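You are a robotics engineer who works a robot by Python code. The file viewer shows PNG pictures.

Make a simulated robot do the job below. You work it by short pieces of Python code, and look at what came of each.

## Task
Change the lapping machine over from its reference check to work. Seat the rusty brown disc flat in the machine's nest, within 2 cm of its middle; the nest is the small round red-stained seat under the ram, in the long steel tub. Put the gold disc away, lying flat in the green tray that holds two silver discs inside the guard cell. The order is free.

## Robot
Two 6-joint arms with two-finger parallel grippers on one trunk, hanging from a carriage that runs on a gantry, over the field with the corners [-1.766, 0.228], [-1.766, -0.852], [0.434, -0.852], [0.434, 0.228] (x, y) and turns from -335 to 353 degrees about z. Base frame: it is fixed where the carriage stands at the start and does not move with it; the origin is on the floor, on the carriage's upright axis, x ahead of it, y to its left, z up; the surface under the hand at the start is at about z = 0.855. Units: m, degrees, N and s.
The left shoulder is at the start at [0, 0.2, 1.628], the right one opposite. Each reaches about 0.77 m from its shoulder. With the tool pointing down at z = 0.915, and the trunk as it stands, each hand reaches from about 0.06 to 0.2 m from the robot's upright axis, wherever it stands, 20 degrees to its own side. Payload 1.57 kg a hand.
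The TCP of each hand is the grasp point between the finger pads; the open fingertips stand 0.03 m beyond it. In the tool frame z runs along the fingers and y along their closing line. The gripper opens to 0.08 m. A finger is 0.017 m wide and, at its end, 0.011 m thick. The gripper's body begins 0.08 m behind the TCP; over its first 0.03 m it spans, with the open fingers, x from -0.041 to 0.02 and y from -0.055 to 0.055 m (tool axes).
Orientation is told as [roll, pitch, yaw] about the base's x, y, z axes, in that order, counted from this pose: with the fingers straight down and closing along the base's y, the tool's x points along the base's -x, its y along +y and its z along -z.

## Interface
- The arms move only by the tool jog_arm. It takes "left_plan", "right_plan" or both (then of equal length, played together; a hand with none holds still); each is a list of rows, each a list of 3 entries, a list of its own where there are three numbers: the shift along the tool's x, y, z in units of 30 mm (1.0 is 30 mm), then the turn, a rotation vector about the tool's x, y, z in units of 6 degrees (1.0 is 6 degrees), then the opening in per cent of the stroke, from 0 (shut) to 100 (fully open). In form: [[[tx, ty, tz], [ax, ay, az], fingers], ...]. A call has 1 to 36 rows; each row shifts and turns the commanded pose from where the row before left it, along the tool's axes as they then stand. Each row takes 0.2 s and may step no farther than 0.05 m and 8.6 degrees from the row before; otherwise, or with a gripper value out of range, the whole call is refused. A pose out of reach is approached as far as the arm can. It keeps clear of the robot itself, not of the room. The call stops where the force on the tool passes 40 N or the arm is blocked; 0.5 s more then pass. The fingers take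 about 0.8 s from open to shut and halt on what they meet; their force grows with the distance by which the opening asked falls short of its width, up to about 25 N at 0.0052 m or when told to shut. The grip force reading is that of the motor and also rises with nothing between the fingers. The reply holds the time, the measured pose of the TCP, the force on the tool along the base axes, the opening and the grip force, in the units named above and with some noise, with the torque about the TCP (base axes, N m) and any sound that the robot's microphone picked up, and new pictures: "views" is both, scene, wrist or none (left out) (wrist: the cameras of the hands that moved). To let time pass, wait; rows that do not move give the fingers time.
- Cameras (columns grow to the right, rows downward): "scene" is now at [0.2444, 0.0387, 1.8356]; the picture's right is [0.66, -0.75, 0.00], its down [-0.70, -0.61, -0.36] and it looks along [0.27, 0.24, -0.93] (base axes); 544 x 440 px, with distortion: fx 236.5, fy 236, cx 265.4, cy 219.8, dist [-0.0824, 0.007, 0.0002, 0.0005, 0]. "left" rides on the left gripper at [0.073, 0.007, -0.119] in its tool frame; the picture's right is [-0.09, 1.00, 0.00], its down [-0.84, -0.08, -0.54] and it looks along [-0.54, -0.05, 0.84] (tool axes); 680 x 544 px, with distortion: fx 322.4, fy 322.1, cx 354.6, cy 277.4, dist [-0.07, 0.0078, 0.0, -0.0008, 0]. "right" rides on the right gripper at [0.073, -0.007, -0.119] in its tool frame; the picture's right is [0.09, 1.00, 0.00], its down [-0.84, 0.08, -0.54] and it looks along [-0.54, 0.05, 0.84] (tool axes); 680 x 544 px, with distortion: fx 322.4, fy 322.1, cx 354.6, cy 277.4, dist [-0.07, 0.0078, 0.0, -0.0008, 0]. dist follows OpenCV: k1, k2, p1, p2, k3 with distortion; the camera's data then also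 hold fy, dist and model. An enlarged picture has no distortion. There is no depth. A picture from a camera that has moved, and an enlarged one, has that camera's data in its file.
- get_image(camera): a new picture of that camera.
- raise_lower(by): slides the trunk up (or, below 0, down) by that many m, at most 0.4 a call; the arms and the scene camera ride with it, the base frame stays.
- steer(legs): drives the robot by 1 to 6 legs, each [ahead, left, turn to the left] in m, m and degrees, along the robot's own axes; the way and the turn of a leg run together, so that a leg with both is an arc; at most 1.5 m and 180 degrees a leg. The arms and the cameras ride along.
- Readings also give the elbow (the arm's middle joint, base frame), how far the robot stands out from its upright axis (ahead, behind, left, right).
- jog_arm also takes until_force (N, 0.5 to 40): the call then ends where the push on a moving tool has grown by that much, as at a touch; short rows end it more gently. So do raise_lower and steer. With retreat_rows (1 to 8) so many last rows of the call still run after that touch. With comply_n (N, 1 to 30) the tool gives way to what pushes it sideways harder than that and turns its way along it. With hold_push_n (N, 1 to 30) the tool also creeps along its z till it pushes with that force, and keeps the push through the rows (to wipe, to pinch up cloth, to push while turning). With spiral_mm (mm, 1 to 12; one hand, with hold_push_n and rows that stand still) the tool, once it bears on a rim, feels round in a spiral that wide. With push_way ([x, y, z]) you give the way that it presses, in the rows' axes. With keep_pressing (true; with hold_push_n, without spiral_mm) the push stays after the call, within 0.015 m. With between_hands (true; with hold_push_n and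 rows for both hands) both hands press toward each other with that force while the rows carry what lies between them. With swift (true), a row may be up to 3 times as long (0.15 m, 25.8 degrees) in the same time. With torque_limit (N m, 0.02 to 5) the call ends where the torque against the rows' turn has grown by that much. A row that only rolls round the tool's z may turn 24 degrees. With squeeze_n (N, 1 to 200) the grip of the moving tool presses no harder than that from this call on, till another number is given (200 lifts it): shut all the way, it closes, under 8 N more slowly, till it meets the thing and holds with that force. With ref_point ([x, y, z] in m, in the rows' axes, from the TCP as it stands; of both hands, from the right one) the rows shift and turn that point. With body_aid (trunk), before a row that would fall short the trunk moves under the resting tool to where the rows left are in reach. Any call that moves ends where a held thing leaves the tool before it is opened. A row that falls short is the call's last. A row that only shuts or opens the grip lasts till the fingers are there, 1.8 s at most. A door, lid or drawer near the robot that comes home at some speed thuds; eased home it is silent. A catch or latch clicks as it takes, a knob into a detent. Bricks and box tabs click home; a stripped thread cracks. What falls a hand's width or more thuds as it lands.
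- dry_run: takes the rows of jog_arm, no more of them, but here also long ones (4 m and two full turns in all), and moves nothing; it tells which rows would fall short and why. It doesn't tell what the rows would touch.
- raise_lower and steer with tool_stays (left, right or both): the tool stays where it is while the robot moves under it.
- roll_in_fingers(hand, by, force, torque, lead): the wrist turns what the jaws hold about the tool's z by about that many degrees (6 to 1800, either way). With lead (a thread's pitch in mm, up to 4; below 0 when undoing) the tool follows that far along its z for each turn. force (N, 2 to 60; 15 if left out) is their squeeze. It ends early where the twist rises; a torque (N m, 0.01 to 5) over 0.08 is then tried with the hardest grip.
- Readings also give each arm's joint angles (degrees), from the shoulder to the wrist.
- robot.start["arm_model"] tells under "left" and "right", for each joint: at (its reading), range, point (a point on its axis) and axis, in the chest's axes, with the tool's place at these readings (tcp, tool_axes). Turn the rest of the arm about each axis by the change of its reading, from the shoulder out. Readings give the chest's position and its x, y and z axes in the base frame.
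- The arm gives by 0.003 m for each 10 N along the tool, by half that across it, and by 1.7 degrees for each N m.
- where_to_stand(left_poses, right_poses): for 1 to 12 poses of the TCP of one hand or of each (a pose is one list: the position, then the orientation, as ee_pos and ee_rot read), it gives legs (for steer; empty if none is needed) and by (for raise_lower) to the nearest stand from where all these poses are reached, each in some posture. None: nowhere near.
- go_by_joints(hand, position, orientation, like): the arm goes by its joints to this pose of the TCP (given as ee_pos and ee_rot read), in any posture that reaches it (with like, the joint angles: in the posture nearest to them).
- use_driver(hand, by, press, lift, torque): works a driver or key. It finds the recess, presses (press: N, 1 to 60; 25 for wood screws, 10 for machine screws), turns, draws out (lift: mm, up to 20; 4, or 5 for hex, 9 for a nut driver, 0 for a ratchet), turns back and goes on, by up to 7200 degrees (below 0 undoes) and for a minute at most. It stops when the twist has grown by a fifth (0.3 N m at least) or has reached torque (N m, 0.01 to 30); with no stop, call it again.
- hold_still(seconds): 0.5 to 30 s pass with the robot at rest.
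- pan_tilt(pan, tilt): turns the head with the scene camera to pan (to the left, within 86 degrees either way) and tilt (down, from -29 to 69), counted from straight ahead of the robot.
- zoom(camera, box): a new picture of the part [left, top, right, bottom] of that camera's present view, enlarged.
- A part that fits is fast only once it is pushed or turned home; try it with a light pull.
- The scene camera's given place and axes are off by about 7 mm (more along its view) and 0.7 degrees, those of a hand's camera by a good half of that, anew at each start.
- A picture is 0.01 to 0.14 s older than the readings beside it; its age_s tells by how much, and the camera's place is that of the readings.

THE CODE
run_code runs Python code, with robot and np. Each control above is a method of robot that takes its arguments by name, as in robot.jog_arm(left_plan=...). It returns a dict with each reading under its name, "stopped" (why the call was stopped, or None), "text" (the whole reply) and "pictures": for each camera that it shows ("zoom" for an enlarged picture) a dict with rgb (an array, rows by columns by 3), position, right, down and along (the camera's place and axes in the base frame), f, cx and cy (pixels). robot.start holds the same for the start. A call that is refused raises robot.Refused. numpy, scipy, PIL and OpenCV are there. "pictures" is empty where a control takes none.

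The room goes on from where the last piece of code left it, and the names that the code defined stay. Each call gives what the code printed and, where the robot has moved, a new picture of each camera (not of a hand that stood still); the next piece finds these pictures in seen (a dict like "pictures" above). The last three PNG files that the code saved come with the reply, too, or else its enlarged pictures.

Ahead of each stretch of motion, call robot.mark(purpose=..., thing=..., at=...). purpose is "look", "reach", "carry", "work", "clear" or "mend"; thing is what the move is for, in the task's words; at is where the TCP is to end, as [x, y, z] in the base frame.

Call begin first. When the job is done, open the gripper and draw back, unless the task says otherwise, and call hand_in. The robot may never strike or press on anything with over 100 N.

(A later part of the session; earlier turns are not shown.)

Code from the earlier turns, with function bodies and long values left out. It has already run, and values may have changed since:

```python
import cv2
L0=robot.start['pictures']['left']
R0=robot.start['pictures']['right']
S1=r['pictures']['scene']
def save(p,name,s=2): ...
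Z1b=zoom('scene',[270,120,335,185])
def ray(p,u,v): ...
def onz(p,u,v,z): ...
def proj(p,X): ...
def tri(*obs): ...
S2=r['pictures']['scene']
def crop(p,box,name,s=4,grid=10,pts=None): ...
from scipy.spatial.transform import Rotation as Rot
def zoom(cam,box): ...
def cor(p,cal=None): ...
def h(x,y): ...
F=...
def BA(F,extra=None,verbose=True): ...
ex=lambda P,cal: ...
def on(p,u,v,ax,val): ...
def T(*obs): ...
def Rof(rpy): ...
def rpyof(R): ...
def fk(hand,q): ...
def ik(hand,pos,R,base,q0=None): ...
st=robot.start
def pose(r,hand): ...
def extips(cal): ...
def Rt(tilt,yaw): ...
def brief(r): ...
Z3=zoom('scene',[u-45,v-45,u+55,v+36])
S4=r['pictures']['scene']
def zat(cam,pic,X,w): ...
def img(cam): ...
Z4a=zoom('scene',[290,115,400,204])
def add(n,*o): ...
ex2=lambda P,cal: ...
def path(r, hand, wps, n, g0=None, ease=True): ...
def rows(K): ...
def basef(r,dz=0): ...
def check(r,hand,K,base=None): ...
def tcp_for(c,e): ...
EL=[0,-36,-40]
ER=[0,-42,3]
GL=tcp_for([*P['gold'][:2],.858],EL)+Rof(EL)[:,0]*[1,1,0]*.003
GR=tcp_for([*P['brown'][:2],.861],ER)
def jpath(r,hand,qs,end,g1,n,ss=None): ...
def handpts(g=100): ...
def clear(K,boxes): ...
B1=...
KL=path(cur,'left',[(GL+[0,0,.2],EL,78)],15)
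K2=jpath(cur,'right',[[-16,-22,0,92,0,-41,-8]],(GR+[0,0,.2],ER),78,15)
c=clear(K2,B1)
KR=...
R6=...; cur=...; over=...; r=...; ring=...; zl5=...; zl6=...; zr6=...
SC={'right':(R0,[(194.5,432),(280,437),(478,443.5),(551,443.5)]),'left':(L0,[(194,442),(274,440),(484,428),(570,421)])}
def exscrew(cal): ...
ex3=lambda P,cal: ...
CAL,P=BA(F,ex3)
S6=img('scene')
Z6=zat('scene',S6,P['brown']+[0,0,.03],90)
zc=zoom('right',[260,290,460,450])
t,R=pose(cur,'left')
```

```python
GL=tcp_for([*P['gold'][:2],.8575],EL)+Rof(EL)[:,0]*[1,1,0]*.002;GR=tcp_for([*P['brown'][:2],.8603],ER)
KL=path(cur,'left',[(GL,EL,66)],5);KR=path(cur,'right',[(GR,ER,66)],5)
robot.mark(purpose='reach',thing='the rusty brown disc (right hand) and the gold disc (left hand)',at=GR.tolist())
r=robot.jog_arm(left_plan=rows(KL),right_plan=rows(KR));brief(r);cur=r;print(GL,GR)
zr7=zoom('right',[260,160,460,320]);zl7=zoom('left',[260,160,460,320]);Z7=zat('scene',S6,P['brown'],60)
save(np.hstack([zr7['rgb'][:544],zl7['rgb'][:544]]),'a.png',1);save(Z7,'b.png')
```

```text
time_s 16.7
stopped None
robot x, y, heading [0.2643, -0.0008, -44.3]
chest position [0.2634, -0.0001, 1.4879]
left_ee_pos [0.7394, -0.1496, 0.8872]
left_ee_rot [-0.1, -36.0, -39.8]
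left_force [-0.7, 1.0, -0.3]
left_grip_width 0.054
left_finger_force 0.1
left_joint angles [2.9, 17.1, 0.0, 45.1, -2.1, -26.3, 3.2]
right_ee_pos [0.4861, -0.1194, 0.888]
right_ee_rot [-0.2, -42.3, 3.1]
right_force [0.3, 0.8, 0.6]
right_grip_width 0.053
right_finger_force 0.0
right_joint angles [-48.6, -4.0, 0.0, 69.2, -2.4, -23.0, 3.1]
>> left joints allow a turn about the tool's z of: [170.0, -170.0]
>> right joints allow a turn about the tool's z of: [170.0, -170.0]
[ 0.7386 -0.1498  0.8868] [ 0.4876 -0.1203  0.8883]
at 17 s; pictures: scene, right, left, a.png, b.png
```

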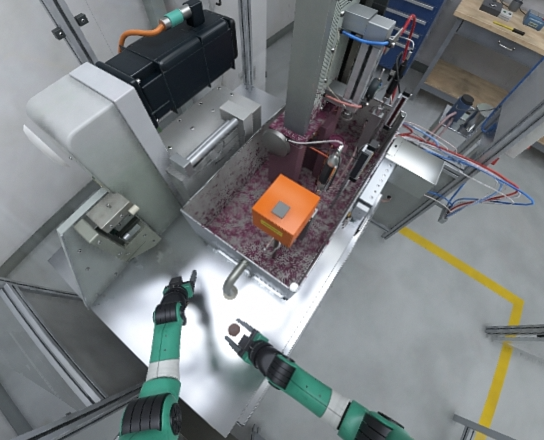

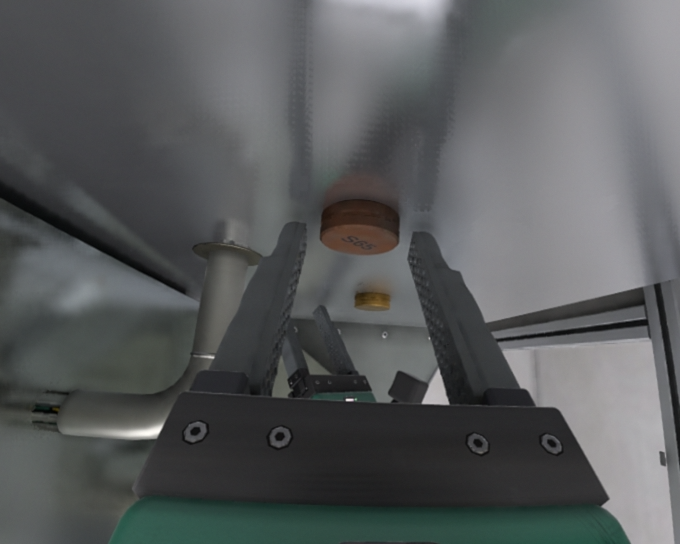

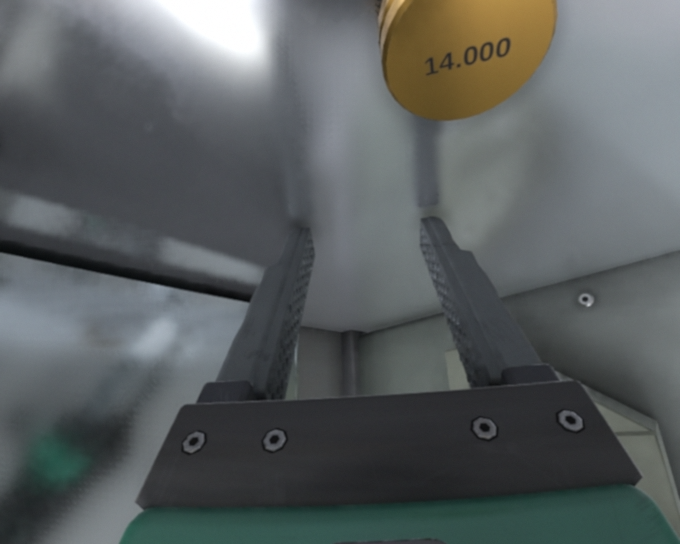

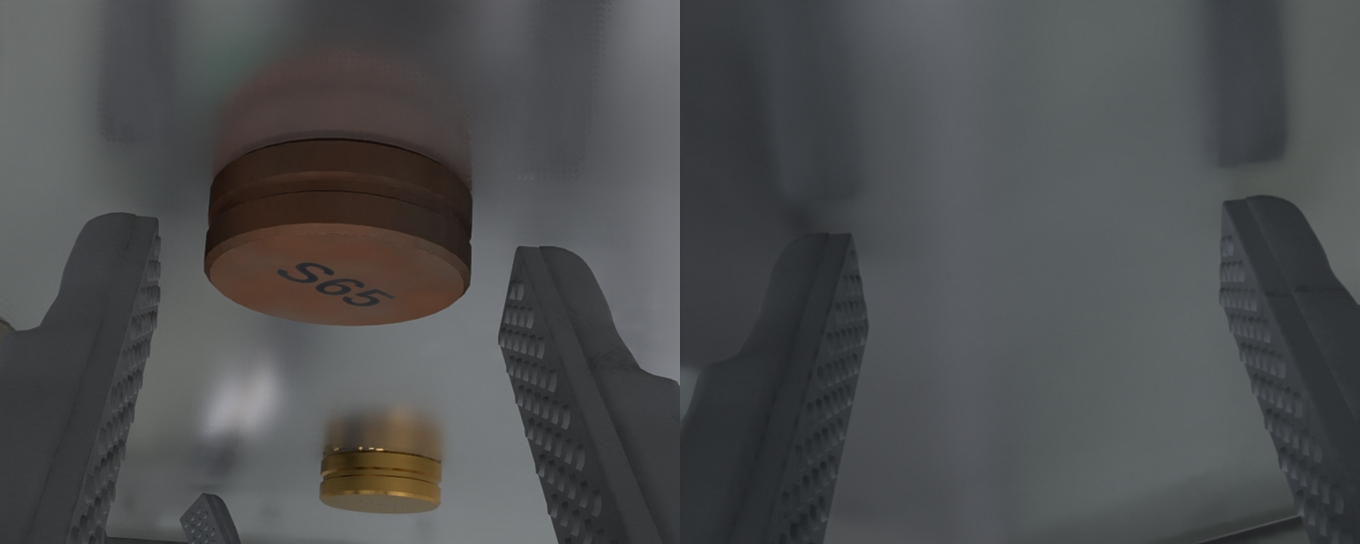

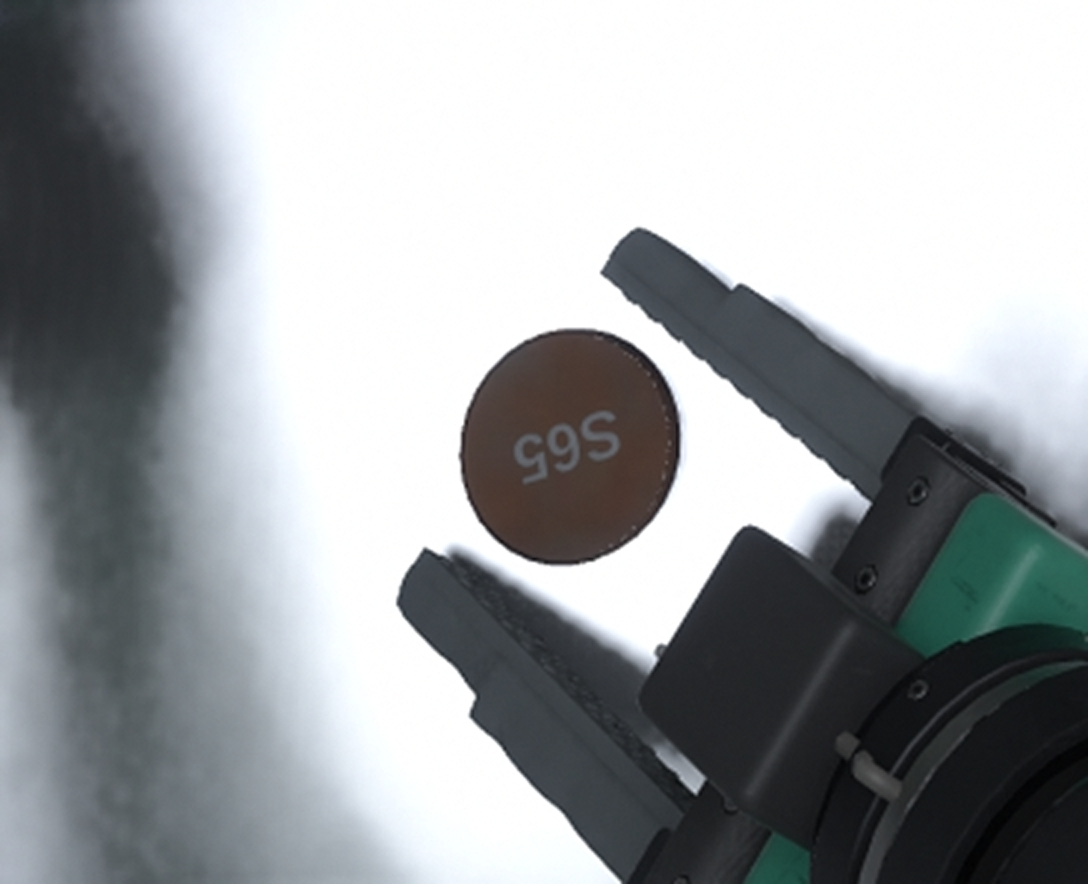

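```python
L7=img('left');R7=img('right');zl8=zoom('left',[350,0,590,192]);zr8=zoom('right',[330,270,410,334])
print(T((L7,467,55),(zr7,380,501)),on(L7,467,55,2,.869))
g=on(L7,467,55,2,.869)
save(np.hstack([over(zl8,ring(g,.019))[:544],over(zr8,ring(g,.019))[:544]]),'a.png',1)
```

```text
(array([ 0.6975, -0.079 ,  0.8689]), [0.0003, 0.0003]) [ 0.6974 -0.0787  0.869 ]
at 17 s; pictures: a.png
```

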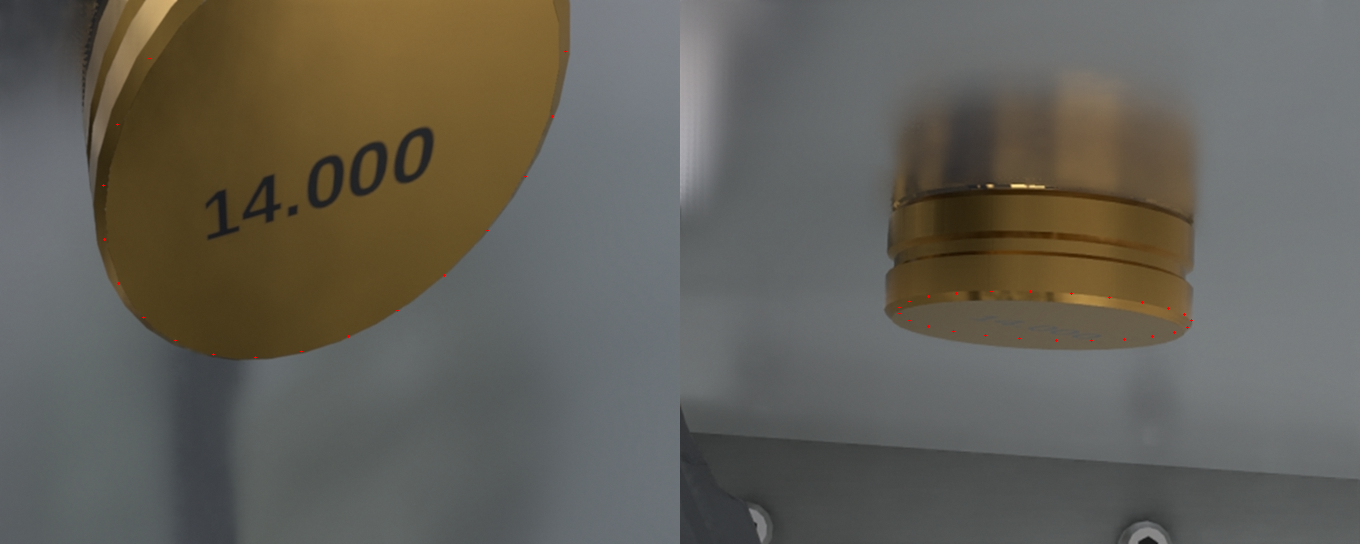

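```python
G2=np.array([.6973,-.0786,.869]);EL=[0,-36,-37]
GL=tcp_for([*G2[:2],.8572],EL)+Rof(EL)[:,0]*[1,1,0]*.001
p0=np.array(cur['left_ee_pos'])
KL=path(cur,'left',[(p0+(GL-p0)*.4+[0,0,.026],[0,-36,-38.5],78),(p0+(GL-p0)*.88+[0,0,.022],EL,78),(GL,EL,70)],8)
check(cur,'left',KL[::2])
KR=path(cur,'right',[(np.array(cur['right_ee_pos'])+[.001,0,0],cur['right_ee_rot'],66)],8);KR[:,6]=[66,66,58,53,49,44,35,0,0]
KR[2:,:3]=KR[-1,:3]
robot.mark(purpose='mend',thing='the gold disc, at its new place',at=GL.tolist())
r=robot.jog_arm(left_plan=rows(KL),right_plan=rows(KR));brief(r);cur=r;print(GL)
zr7=zoom('right',[260,160,460,320]);zl7=zoom('left',[260,160,460,320]);Z7=zat('scene',S6,(P['brown']+G2)/2,100)
save(np.hstack([zr7['rgb'][:544],zl7['rgb'][:544]]),'a.png',1);save(Z7,'b.png')
```

```text
[  0.739  -0.15    0.887  -0.1   -36.    -39.8  ] [  3.   17.    0.   45.2  -1.9 -26.3   3. ] 0.0
[  0.73   -0.135   0.905  -0.033 -36.    -39.201] [  3.5  10.1   0.   60.7  -1.6 -34.8   2.7] 0.0
[  0.712  -0.108   0.913   0.    -36.    -38.028] [  4.8   2.5   0.   72.7  -1.4 -39.3   2.3] 0.0
[  0.693  -0.08    0.908   0.    -36.    -37.   ] [  6.7  -3.4   0.   78.2  -0.6 -38.8   1. ] 0.0
[  0.688  -0.072   0.886   0.    -36.    -37.   ] [  7.5  -3.2   0.   72.2   0.1 -33.1  -0.2] 0.0
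time_s 18.9
stopped None
robot x, y, heading [0.2643, -0.0008, -44.3]
chest position [0.2633, -0.0001, 1.4879]
left_ee_pos [0.6886, -0.0717, 0.8857]
left_ee_rot [-0.1, -36.2, -37.5]
left_force [0.1, 0.4, 0.2]
left_grip_width 0.0562
left_finger_force 0.1
left_joint angles [7.7, -3.3, 0.0, 72.1, 0.8, -32.5, -1.4]
right_ee_pos [0.4878, -0.1183, 0.8895]
right_ee_rot [0.2, -42.2, 3.0]
right_force [0.5, -1.1, 0.1]
right_grip_width 0.039
right_finger_force 23.6
right_joint angles [-48.4, -3.9, 0.0, 69.5, -1.4, -23.6, 2.1]
>> left joints allow a turn about the tool's z of: [170.0, -170.0]
>> right joints allow a turn about the tool's z of: [170.0, -170.0]
[ 0.6881 -0.0716  0.8865]
at 19 s; pictures: scene, right, left, a.png, b.png
```

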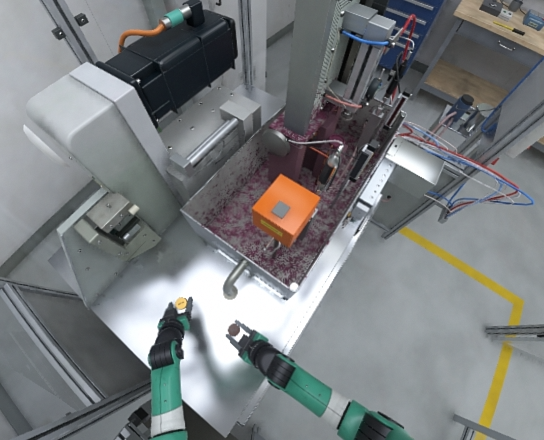

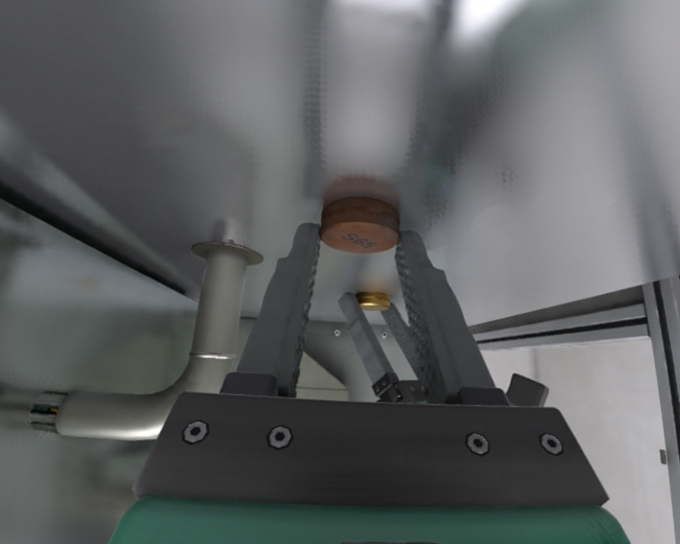

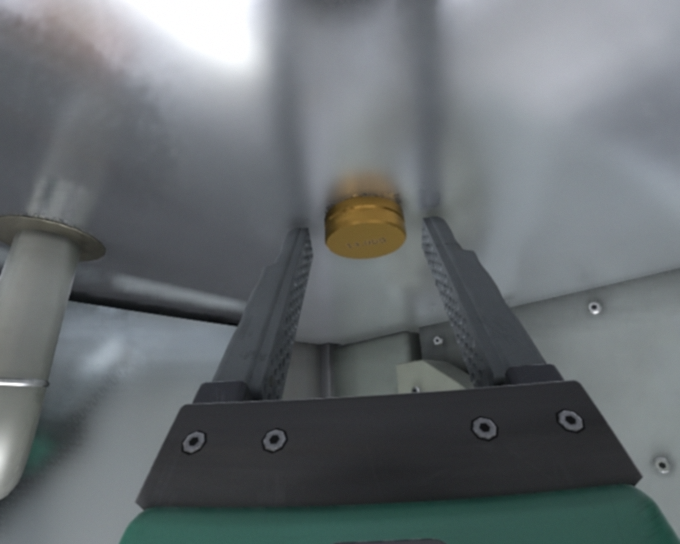

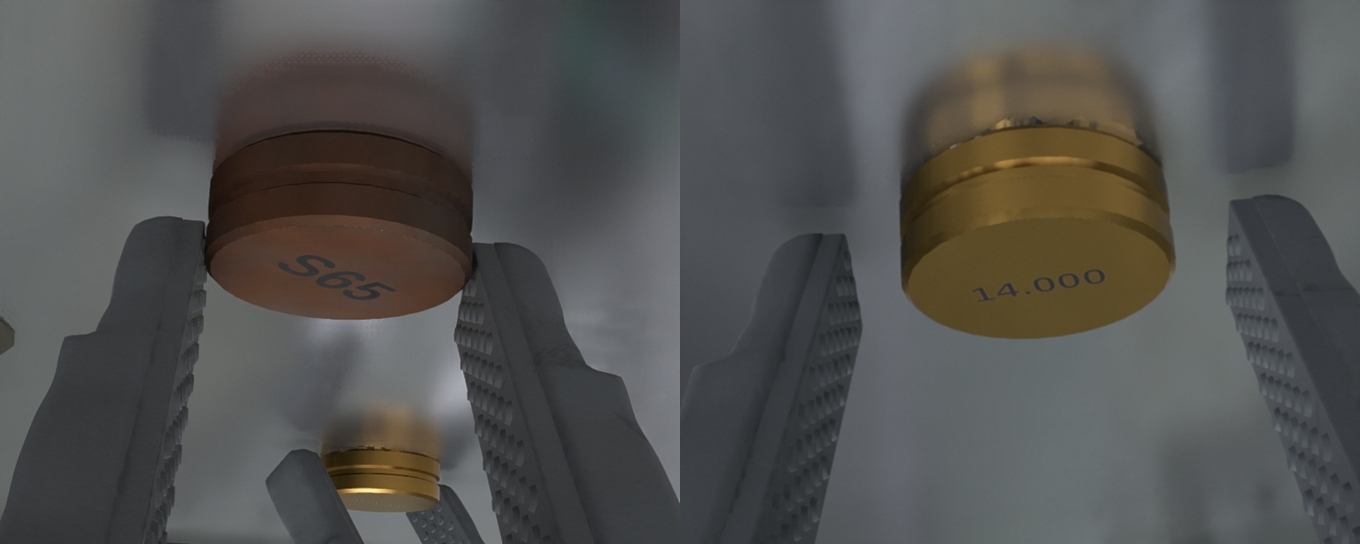

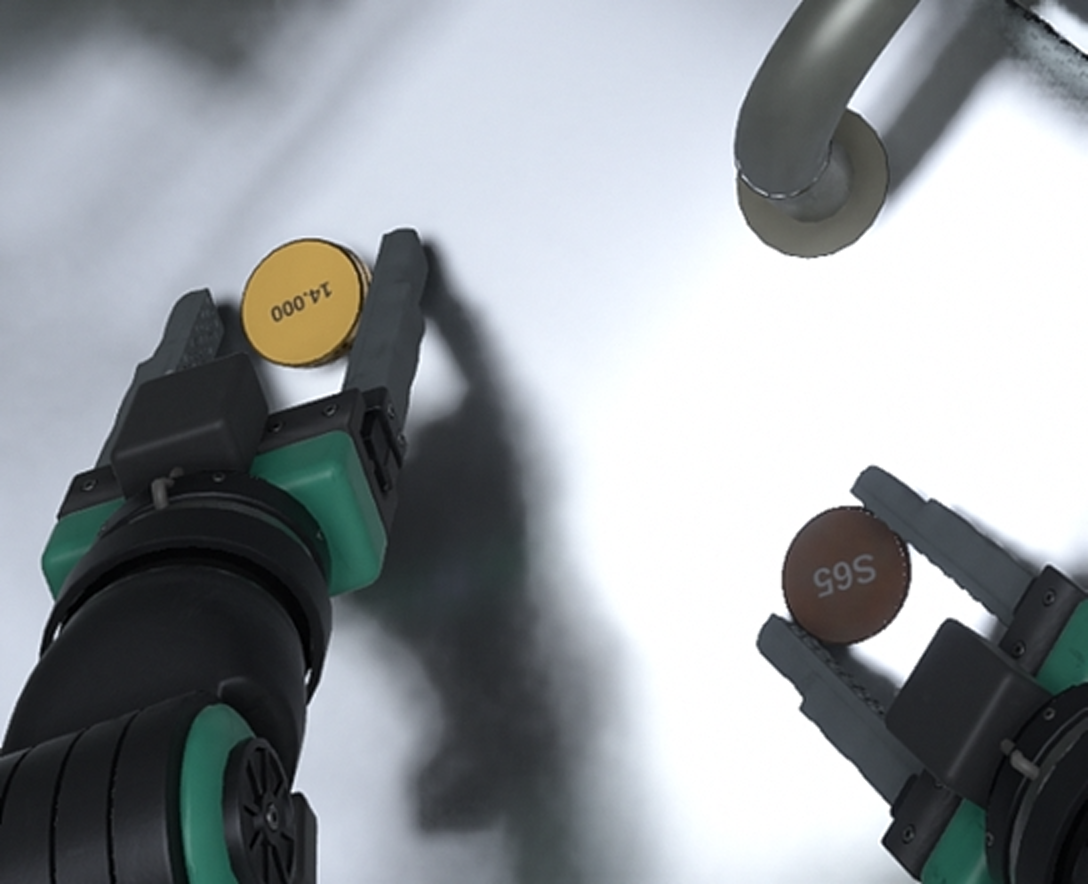

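```python
robot.mark(purpose='reach',thing='the gold disc',at=GL.tolist())
r=robot.jog_arm(left_plan=[[[0,0,0],[0,0,0],0]]);brief(r);cur=r
t,R=pose(r,'right');DR=R.T@(np.array([.5015,-.1185,.869])-t);ERg=np.array(r['right_ee_rot'])
t,R=pose(r,'left');DL=R.T@(G2-t);ELg=np.array(r['left_ee_rot']);print(DR,DL)
if .036<r['left_grip_width']<.042:
    robot.mark(purpose='carry',thing='the rusty brown disc and the gold disc',at=[.488,-.118,1.03])
    r=robot.raise_lower(by=.14);brief(r);cur=r
zr9=zoom('right',[260,160,460,320]);zl9=zoom('left',[260,160,460,320])
save(np.hstack([zr9['rgb'][:544],zl9['rgb'][:544]]),'a.png',1)
print('posts',on(S4,472,330,2,0),on(S2,108,388,2,0),on(S2,105,283,2,0),on(S4,378,241,2,0),on(S4,425,230,2,0),on(S1,432,405,2,0),T((S4,425,230),(S1,401,219)))
```

```text
time_s 19.4
stopped None
robot x, y, heading [0.2643, -0.0008, -44.3]
chest position [0.2633, -0.0002, 1.4879]
left_ee_pos [0.6888, -0.0718, 0.8856]
left_ee_rot [0.0, -36.2, -37.5]
left_force [0.6, 0.5, 0.4]
left_grip_width 0.0387
left_finger_force 24.7
left_joint angles [7.7, -3.3, 0.0, 72.0, 0.8, -32.4, -1.3]
right_ee_pos [0.4878, -0.1183, 0.8895]
right_ee_rot [0.2, -42.2, 3.0]
right_force [-0.3, -0.5, -0.1]
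right_grip_width 0.039
right_finger_force 23.8
right_joint angles [-48.4, -3.9, 0.0, 69.5, -1.4, -23.5, 2.1]
>> left_mean force: [0.07, 0.18, 0.24]
>> right_mean force: [0.0, -0.08, -0.23]
>> left joints allow a turn about the tool's z of: [170.0, -170.0]
[ 0.0036 -0.001   0.0244] [ 0.001  -0.0002  0.0198]
time_s 21.6
stopped None
robot x, y, heading [0.2643, -0.0008, -44.3]
chest position [0.2635, -0.0007, 1.6281]
left_ee_pos [0.6864, -0.0702, 1.0261]
left_ee_rot [0.0, -36.2, -37.4]
left_force [0.0, -1.0, -1.4]
left_grip_width 0.0387
left_finger_force 25.1
left_joint angles [7.6, -3.3, 0.0, 72.0, 0.7, -32.4, -1.2]
right_ee_pos [0.4873, -0.119, 1.0287]
right_ee_rot [0.1, -42.2, 3.0]
right_force [-0.1, 0.2, -1.4]
right_grip_width 0.039
right_finger_force 24.1
right_joint angles [-48.5, -3.8, 0.0, 69.2, -1.7, -23.3, 2.4]
posts [-0.9247 -1.0428  0.    ] [-0.9022 -0.4018  0.    ] [-1.0106  0.3322  0.    ] [ 0.0178 -1.2649  0.    ] [-0.2928 -1.6095  0.    ] [-0.9025 -0.4085  0.    ] (array([-0.0622, -1.1592,  0.591 ]), [0.0051, 0.0051])
at 22 s; pictures: scene, right, left, a.png
```

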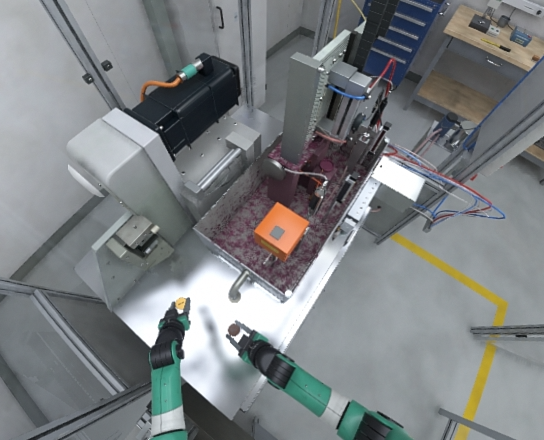

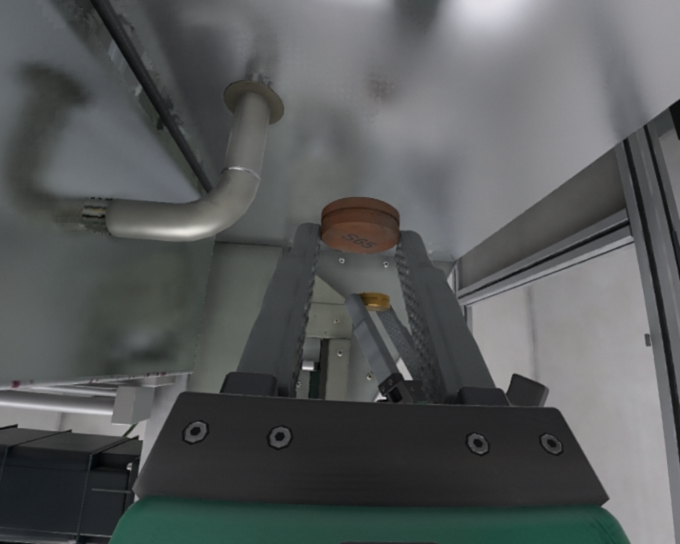

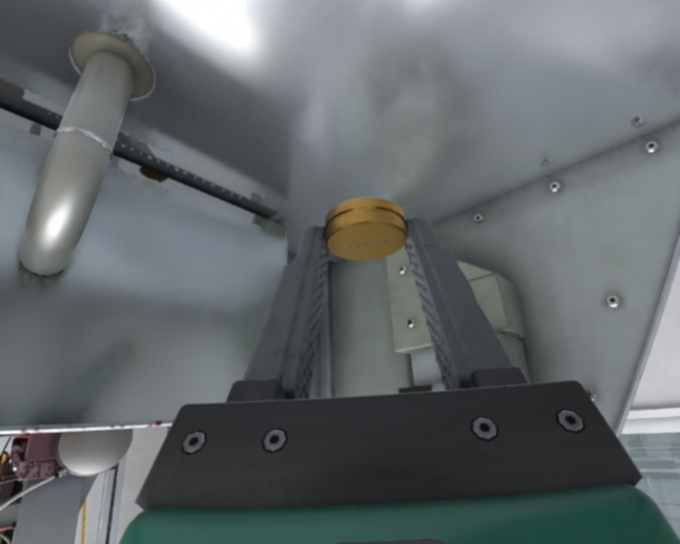

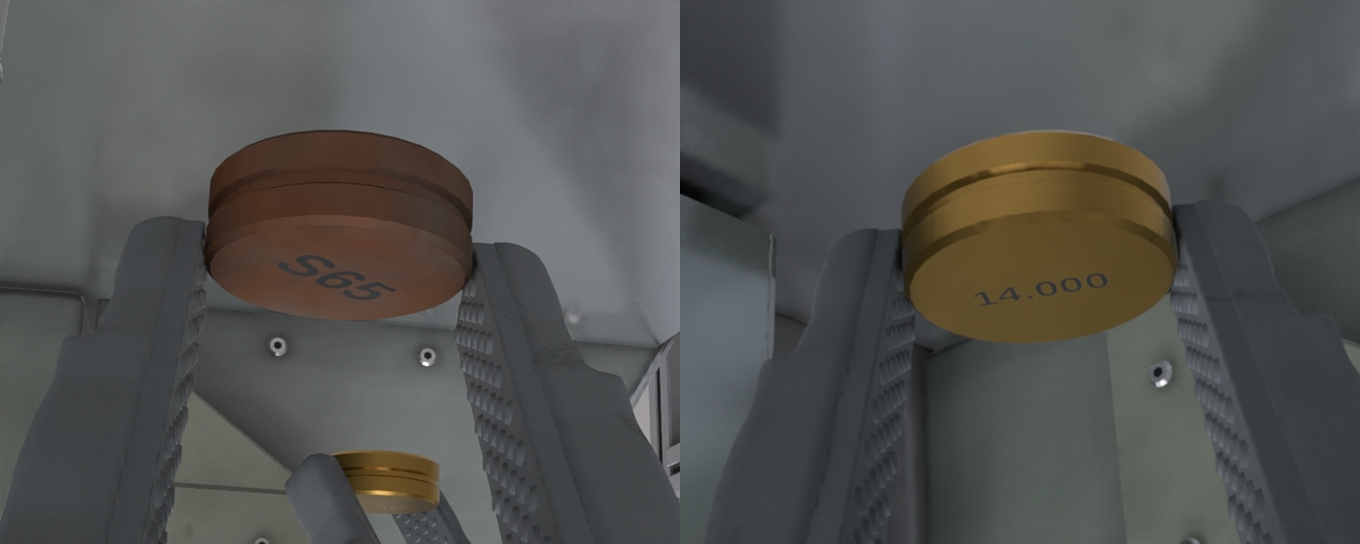

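```python
def rz(a): return Rot.from_euler('z',a,degrees=True).as_matrix()
def leg(a,b):
    phi=b[2]-a[2];D=rz(-a[2]-phi/2)@[b[0]-a[0],b[1]-a[1],0];k=1/np.sinc(np.radians(phi/2)/np.pi)
    return [float(D[0]*k),float(D[1]*k),float(phi)]
def sweep(r,legs,n=20):
    b=np.array(basef(r)[:3]);out={'left':[],'right':[]};B=[]
    loc={hd:rz(-b[2])@(np.array(r[hd+'_ee_pos'])-[b[0],b[1],0]) for hd in out};h0=b[2]
    for l in legs:
        for i in range(n):
            d=rz(b[2]+l[2]/n/2)@[l[0]/n,l[1]/n,0];b=b+[d[0],d[1],l[2]/n];B.append(b)
            for hd in out: out[hd].append(np.r_[rz(b[2])@loc[hd]+[b[0],b[1],0],np.array(r[hd+'_ee_rot'])+[0,0,b[2]-h0],50])
    return np.array(B),{k:np.array(v) for k,v in out.items()}
B1['cell']=([-.9,.26,0],[.6,1,1.3])
l1=leg(basef(cur),(-.035,-.627,20));Bs,Ks=sweep(cur,[l1]);print(l1,Bs[-1]);cl=[clear(Ks[k],B1) for k in Ks];print(cl)
N=P['nest']
for dx,dz,tl in[(0,0,42),(0,.025,42),(-.1,.035,42),(-.2,.035,44)]:
    e=[0,-tl,0];print(ik('right',N+[dx,0,dz+.006]-Rof(e)@DR,Rof(e),(-.035,-.627,20,1.628))[:2])
if min(v[0] for c in cl for v in c.values())>.04:
    robot.mark(purpose='carry',thing="the rusty brown disc, to the machine's nest",at=Ks['right'][-1,:3].tolist())
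    r=robot.steer(legs=[l1]);brief(r);cur=r;S8=r['pictures']['scene'];S8['cam']='scene'
    Z8=zat('scene',S8,N+[-.04,0,.04],130);Z8b=zat('scene',S8,N+[0,0,.03],60);save(Z8,'a.png');save(Z8b,'b.png')
```

```text
[-0.16828298583058265, -0.7120608263416924, 64.37200408817068] [-0.035  -0.6271 20.    ]
[{'tub': (0.115, 14), 'pipe': (0.082, 5), 'table': (0.142, 3), 'dev': (0.153, 0), 'cell': (0.201, 0)}, {'tub': (0.075, 4), 'pipe': (0.071, 0), 'table': (0.146, 3), 'dev': (0.357, 0), 'cell': (0.336, 0)}]
(array([ 19.8,  23.8,   0. ,  50.8,  -0.2, -32.6,   0.3]), 0.0)
(array([ 19.8,  21.5,   0. ,  61.1,  -0.2, -40.6,   0.3]), 0.0)
(array([ 19.8,   0.2,   0. ,  93. ,  -0.2, -51.2,   0.3]), 0.0)
(array([ 19.6, -19.7,   0. , 110. ,  -0.4, -46.2,   0.5]), 0.0)
time_s 25.7
stopped None
robot x, y, heading [-0.0287, -0.6282, 20.5]
chest position [-0.0284, -0.627, 1.6282]
left_ee_pos [0.2123, -0.2718, 1.0242]
left_ee_rot [0.4, -36.3, 28.0]
left_force [-0.2, 0.0, -1.1]
left_grip_width 0.0387
left_finger_force 25.1
left_joint angles [7.2, -3.4, 0.0, 72.1, -0.4, -32.4, 0.1]
right_ee_pos [0.1721, -0.474, 1.0285]
right_ee_rot [0.1, -42.1, 68.2]
right_force [0.6, -0.1, -0.3]
right_grip_width 0.039
right_finger_force 24.6
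right_joint angles [-48.5, -3.8, 0.0, 69.4, -1.7, -23.5, 2.4]
>> cut short: leg 1
at 26 s; pictures: scene, right, left, a.png, b.png
```

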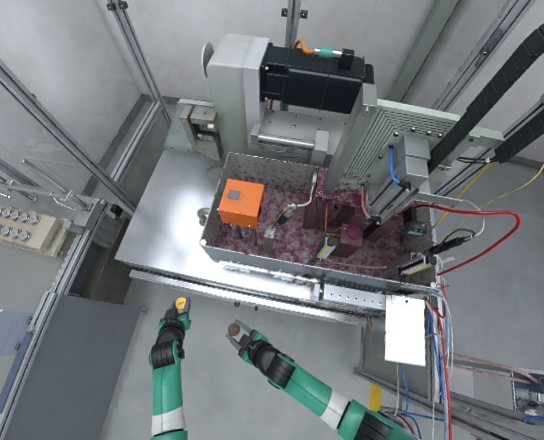

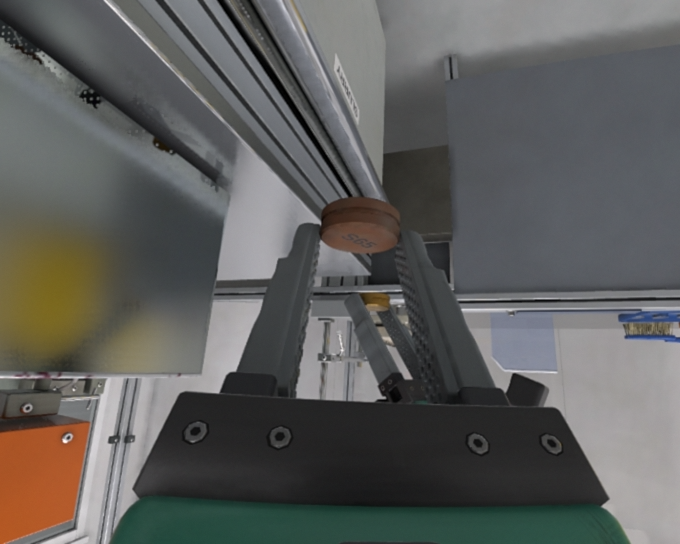

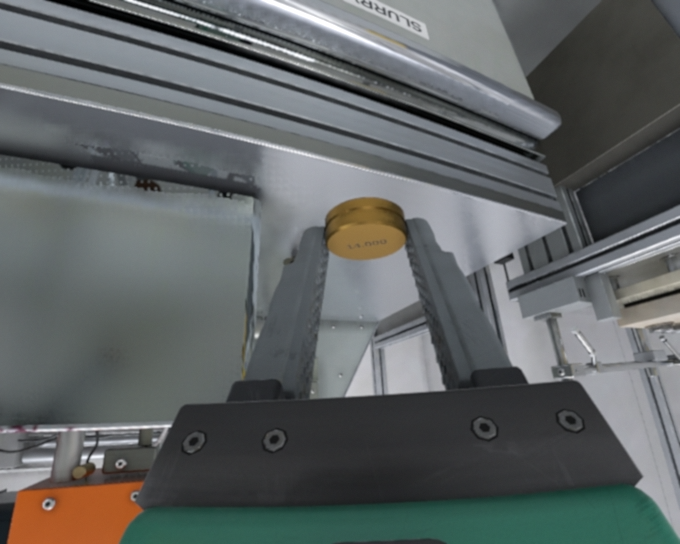

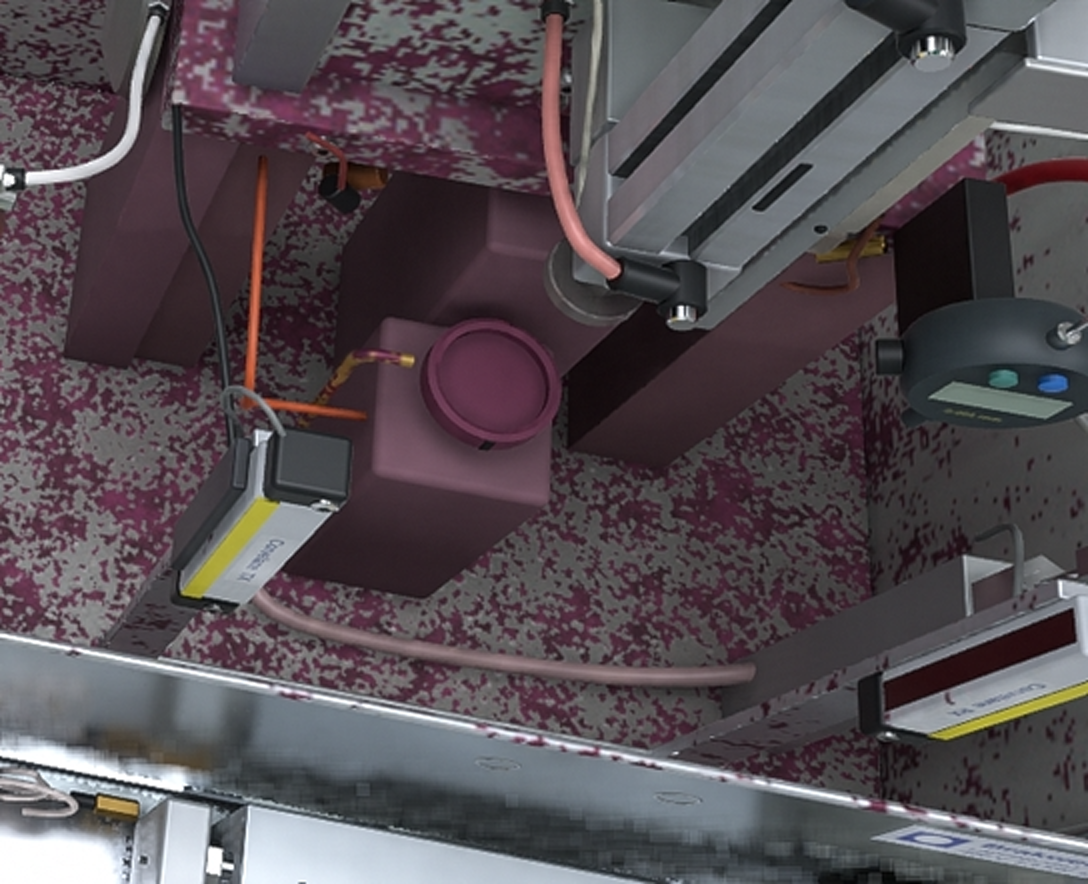

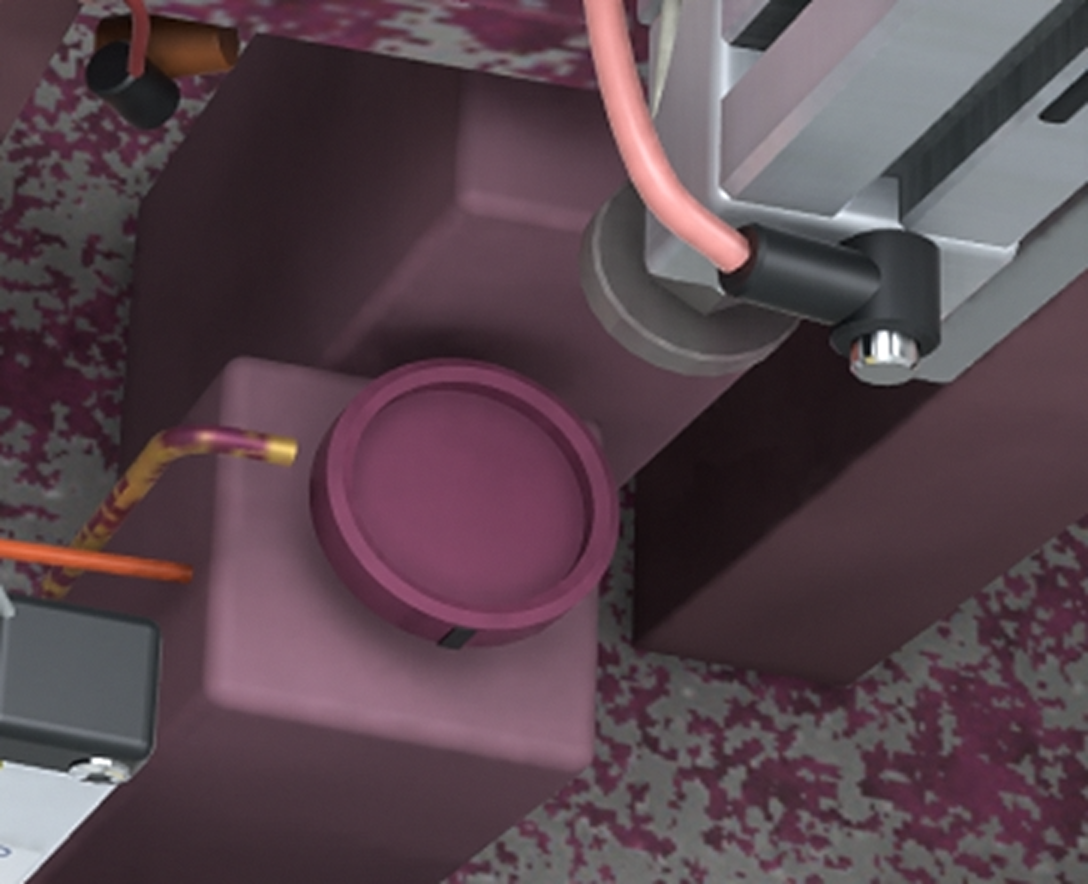

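```python
add('nest',(Z8b,472,494));add('ramcorner',(Z8b,648,272));add('fitting',(Z8b,882,371));add('c1top',(Z8,313,463));add('c2screw',(Z8,886,738));add('pillar',(Z8,971,614))
add('nozzle',(Z8b,296,452),(Z4a,313,562),(Z1b,423,487),(Z3,392,509))
add('nozbend',(Z8b,185,440),(Z1b,388,530),(Z3,345,515))
add('c1screw',(Z8,326,508),(Z4a,664,617),(Z1b,760,423),(Z3,733,651))
F['tubpost'].append((S8,204,241.5))
CAL,P=BA(F,ex3);N=P['nest']
print([round(np.linalg.norm(on(Z8b,*h(*uv),2,N[2])-N),4) for uv in[(327,480),(618,505),(460,360),(485,629),(347,480),(596,505),(460,380),(485,607)]])
print('wall',[on(Z8,*h(*uv),2,P['tubc'][2]) for uv in[(5,640),(500,735),(1080,848)]])
a=on(Z8b,*h(560,425),2,N[2]);print(a,on(Z8b,*h(547,437),0,a[0]))
print('c1 top corners',[on(Z8,*h(*uv),2,P['c1top'][2]) for uv in[(352,440),(347,497)]])
print('dial',T((Z8,*h(878,356)),(Z4a,*h(612,162))))
```

```text
scene [ 0.0036  0.0039 -0.0042] [ 0.1819  0.6351 -0.1819]
left [-0.0055  0.0021  0.0001] [-0.0999 -0.052  -0.0866]
right [-0.0048 -0.0009 -0.0028] [-0.4099  0.306   0.9242]
brown [ 0.5011 -0.1193  0.8692] sd [0.0006 0.0004 0.0006] [0.5, 1.6, 1.5, 2.2, 0.5, 1.0, 2.0]
gold [ 0.7477 -0.1571  0.869 ] sd [0.0007 0.0005 0.0006] [1.2, 0.4, 0.4, 0.6, 0.4, 1.8, 3.7, 1.5]
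flange [ 0.5869 -0.2063  0.8558] sd [0.0009 0.0006 0.001 ] [1.0, 0.9, 0.9, 0.7, 0.8, 0.6]
corner [0.3372 0.1361 0.855 ] sd [0.0007 0.0004 0.0008] [0.5, 0.5, 0.3, 0.2]
or1 [ 0.5946 -0.4803  1.2334] sd [0.0012 0.0014 0.0021] [0.4, 0.9, 0.3]
or2 [ 0.4856 -0.4796  1.2335] sd [0.0009 0.0014 0.0022] [0.2, 0.4, 0.1]
or3 [ 0.594  -0.3662  1.2331] sd [0.0012 0.0011 0.0022] [0.5, 0.8, 0.3]
sq [ 0.5404 -0.3991  1.2382] sd [0.0012 0.0015 0.0028] [0.2, 0.4, 0.1]
tubpost [ 0.4237 -0.3056  1.09  ] sd [0.0008 0.0011 0.0032] [0.3, 0.5, 0.5, 1.2]
tubc [ 0.8074 -0.2946  1.0916] sd [0.0014 0.001  0.0012] [0.8, 0.4, 0.5, 0.1, 0.6]
nest [ 0.5688 -0.8108  1.0787] sd [0.0009 0.0013 0.0022] [0.6, 1.7, 0.9, 1.7, 1.8]
knob [ 0.5054 -0.5586  1.2936] sd [0.001  0.0019 0.0022] [0.4, 0.3, 0.3, 1.4]
tubetop [ 0.4925 -0.5457  1.2724] sd [0.001  0.0019 0.0023] [0.7, 1.2, 0.3, 0.5]
rampad [ 0.5691 -0.8106  1.1898] sd [0.0018 0.0045 0.0045] [0.7, 2.5, 1.2]
ramcorner [ 0.546  -0.7873  1.226 ] sd [0.0008 0.0011 0.0019] [0.3, 0.8, 0.6, 1.2]
fitting [ 0.5243 -0.815   1.2495] sd [0.0008 0.0012 0.002 ] [0.5, 1.6, 0.8, 2.0]
c1top [ 0.4494 -0.6942  1.2454] sd [0.0007 0.001  0.0019] [0.5, 1.0, 0.7, 0.8]
c2top [ 0.4508 -0.9724  1.2403] sd [0.0012 0.0067 0.0051] [0.4, 0.5]
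c2screw [ 0.4366 -0.9602  1.1016] sd [0.0008 0.0017 0.0024] [1.2, 1.0, 0.6, 0.7]
post2 [ 0.4235 -1.0752  1.09  ] sd [0.0012 0.0041 0.0033] [0.8, 0.9]
pillar [ 0.4853 -1.0029  1.0892] sd [0.001  0.0019 0.0026] [0.4, 2.3, 1.1, 15.2]
dialtip [ 0.5473 -0.9463  1.1562] sd [0.0017 0.0055 0.0046] [0.7, 0.2, 0.5]
screw1 [ 0.3579 -0.9687  0.9354] sd [0.0011 0.0074 0.0082] [0.4, 0.4]
nozzle [ 0.5683 -0.7738  1.0845] sd [0.001  0.0013 0.0026] [1.8, 0.8, 1.1, 1.4]
nozbend [ 0.5675 -0.7518  1.0851] sd [0.0013 0.0014 0.0031] [0.8, 3.8, 1.5]
c1screw [ 0.4372 -0.7013  1.2397] sd [0.0006 0.001  0.0019] [0.3, 1.0, 0.2, 0.6]
[np.float64(0.0288), np.float64(0.0291), np.float64(0.0301), np.float64(0.0278), np.float64(0.0248), np.float64(0.0247), np.float64(0.0256), np.float64(0.0232)]
wall [array([ 0.4109, -0.6146,  1.0916]), array([ 0.4108, -0.8137,  1.0916]), array([ 0.41  , -1.038 ,  1.0916])]
[ 0.5881 -0.8278  1.0787] [ 0.5881 -0.8276  1.0722]
c1 top corners [array([ 0.4608, -0.7067,  1.2454]), array([ 0.4403, -0.7063,  1.2454])]
dial (array([ 0.5466, -0.9048,  1.2087]), [0.0006, 0.0006])
at 26 s; pictures: none, as the robot has not moved
```

```python
B2={'wall':([.405,-1.09,.85],[.415,-.29,1.094]),'c1':([.435,-.708,.9],[.49,-.675,1.25]),'c2':([.435,-.985,.9],[.49,-.95,1.25]),
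'pad':([.55,-.83,1.18],[.59,-.79,1.23]),'ram':([.545,-.86,1.222],[.65,-.77,1.5]),'fit':([.522,-.825,1.238],[.55,-.775,1.262]),
'nest':([.539,-.84,1.0],[.598,-.781,1.0787]),'noz':([.565,-.775,1.08],[.572,-.74,1.088]),'dial':([.53,-.98,1.15],[.57,-.90,1.28]),'rail':([.27,-1.1,.8],[.41,-.55,.96])}
EN=[0.1,-42.2,4]
def tcpR(c,e=EN): return np.array(c)-Rof(e)@DR
W1=tcpR([.515,N[1]-.005,1.112])
KR=path(cur,'right',[([.255,-.575,1.075],[0,-42.2,48],0),([.315,-.70,1.125],[0,-42.2,23],0),([.345,-.795,1.15],[0,-42.2,7],0),([.41,-.822,1.15],EN,0),(W1,EN,0)],20,g0=0)
Kc=path(cur,'right',[(k[:3],k[3:6],50) for k in KR[1:]],80,g0=50)
c=clear(Kc,B2);print(c);check(cur,'right',KR[::2])
for z in(1.103,1.086): print(z,clear([np.r_[tcpR([N[0],N[1]-.001,z]),EN,56]],B2))
d=robot.dry_run(right_plan=rows(KR))['text'];print(d,max(np.linalg.norm(x[0]) for x in rows(KR))*.03,max(np.linalg.norm(x[1]) for x in rows(KR))*6)
if 'every row' in d and min(v[0] for v in c.values())>.02:
    robot.mark(purpose='carry',thing="the rusty brown disc, to the machine's nest",at=tcpR([N[0],N[1],1.086]).tolist())
    r=robot.jog_arm(right_plan=rows(KR));brief(r);cur=r
    R9=img('right');zr10=zat('right',R9,N+[0,0,.012],180);Z9=zat('scene',S8,N+[-.03,0,.03],80)
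    save(over(zr10,np.r_[ring(N,.029),ring(N,.0245),[P['nozzle']]]),'a.png');save(Z9,'b.png')
```

```text
{'wall': (0.028, 60), 'c1': (0.056, 80), 'c2': (0.072, 70), 'pad': (0.059, 80), 'ram': (0.066, 80), 'fit': (0.048, 80), 'nest': (0.034, 80), 'noz': (0.049, 80), 'dial': (0.054, 80), 'rail': (0.07, 16)}
[  0.172  -0.474   1.028   0.1   -42.1    68.2  ] [-48.8  -3.9   0.   69.3  -2.3 -23.3   3.2] 0.0
[  0.192  -0.494   1.038   0.069 -42.131  64.186] [-44.6  -7.1   0.   75.3  -1.8 -26.1   2.6] 0.0
[  0.221  -0.527   1.054   0.026 -42.174  57.517] [-37.6 -11.5   0.   83.6  -1.2 -29.9   1.8] 0.0
[  0.253  -0.573   1.074   0.    -42.2    48.492] [-28.2 -16.1   0.   92.6  -0.7 -34.3   1.1] 0.0
[  0.284  -0.628   1.098   0.    -42.2    37.115] [-17.  -20.4   0.  101.8  -0.8 -39.2   1.2] 0.0
[  0.312  -0.691   1.122   0.    -42.2    24.624] [ -3.4 -23.2   0.  109.6   0.4 -44.3  -0.5] 0.0
[  0.331  -0.763   1.144   0.    -42.2    11.838] [ 13.2 -24.3   0.  115.7   3.7 -49.4  -5.4] 0.0
[  0.366  -0.81    1.15    0.035 -42.2     5.297] [ 24.3 -18.4   0.  113.2   7.4 -53.2 -10.9] 0.0
[  0.426  -0.822   1.149   0.1   -42.2     4.   ] [ 25.7  -7.    0.  103.2   7.3 -54.6 -10.8] 0.0
[  0.472  -0.82    1.141   0.1   -42.2     4.   ] [ 24.5   1.7   0.   91.8   6.6 -51.7  -9.8] 0.0
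[  0.501  -0.816   1.132   0.1   -42.2     4.   ] [ 23.4   7.5   0.   82.5   6.  -48.2  -8.8] 0.0
1.103 {'wall': (0.054, 0), 'c1': (0.053, 0), 'c2': (0.076, 0), 'pad': (0.017, 0), 'ram': (0.017, 0), 'fit': (0.012, 0), 'nest': (0.017, 0), 'noz': (0.008, 0), 'dial': (0.032, 0), 'rail': (0.188, 0)}
1.086 {'wall': (0.037, 0), 'c1': (0.053, 0), 'c2': (0.076, 0), 'pad': (0.017, 0), 'ram': (0.028, 0), 'fit': (0.022, 0), 'nest': (0.0, 0), 'noz': (0.003, 0), 'dial': (0.032, 0), 'rail': (0.171, 0)}
every row is in reach 0.03985688970997336 6.463545282113615
time_s 30.0
stopped None
robot x, y, heading [-0.0287, -0.6284, 20.5]
chest position [-0.0284, -0.6272, 1.6282]
left_ee_pos [0.2122, -0.2721, 1.0241]
left_ee_rot [0.3, -36.2, 27.8]
left_force [-0.6, 0.5, -1.8]
left_grip_width 0.0387
left_finger_force 25.3
left_joint angles [7.3, -3.4, 0.0, 72.1, -0.4, -32.4, 0.1]
right_ee_pos [0.5028, -0.8163, 1.1311]
right_ee_rot [0.3, -41.9, 4.0]
right_force [0.6, -1.0, -0.5]
right_grip_width 0.039
right_finger_force 24.8
right_joint angles [23.4, 8.2, 0.0, 81.6, 6.0, -48.2, -8.8]
>> right joints allow a turn about the tool's z of: [180.0, -160.0]
at 30 s; pictures: scene, right, a.png, b.png
```

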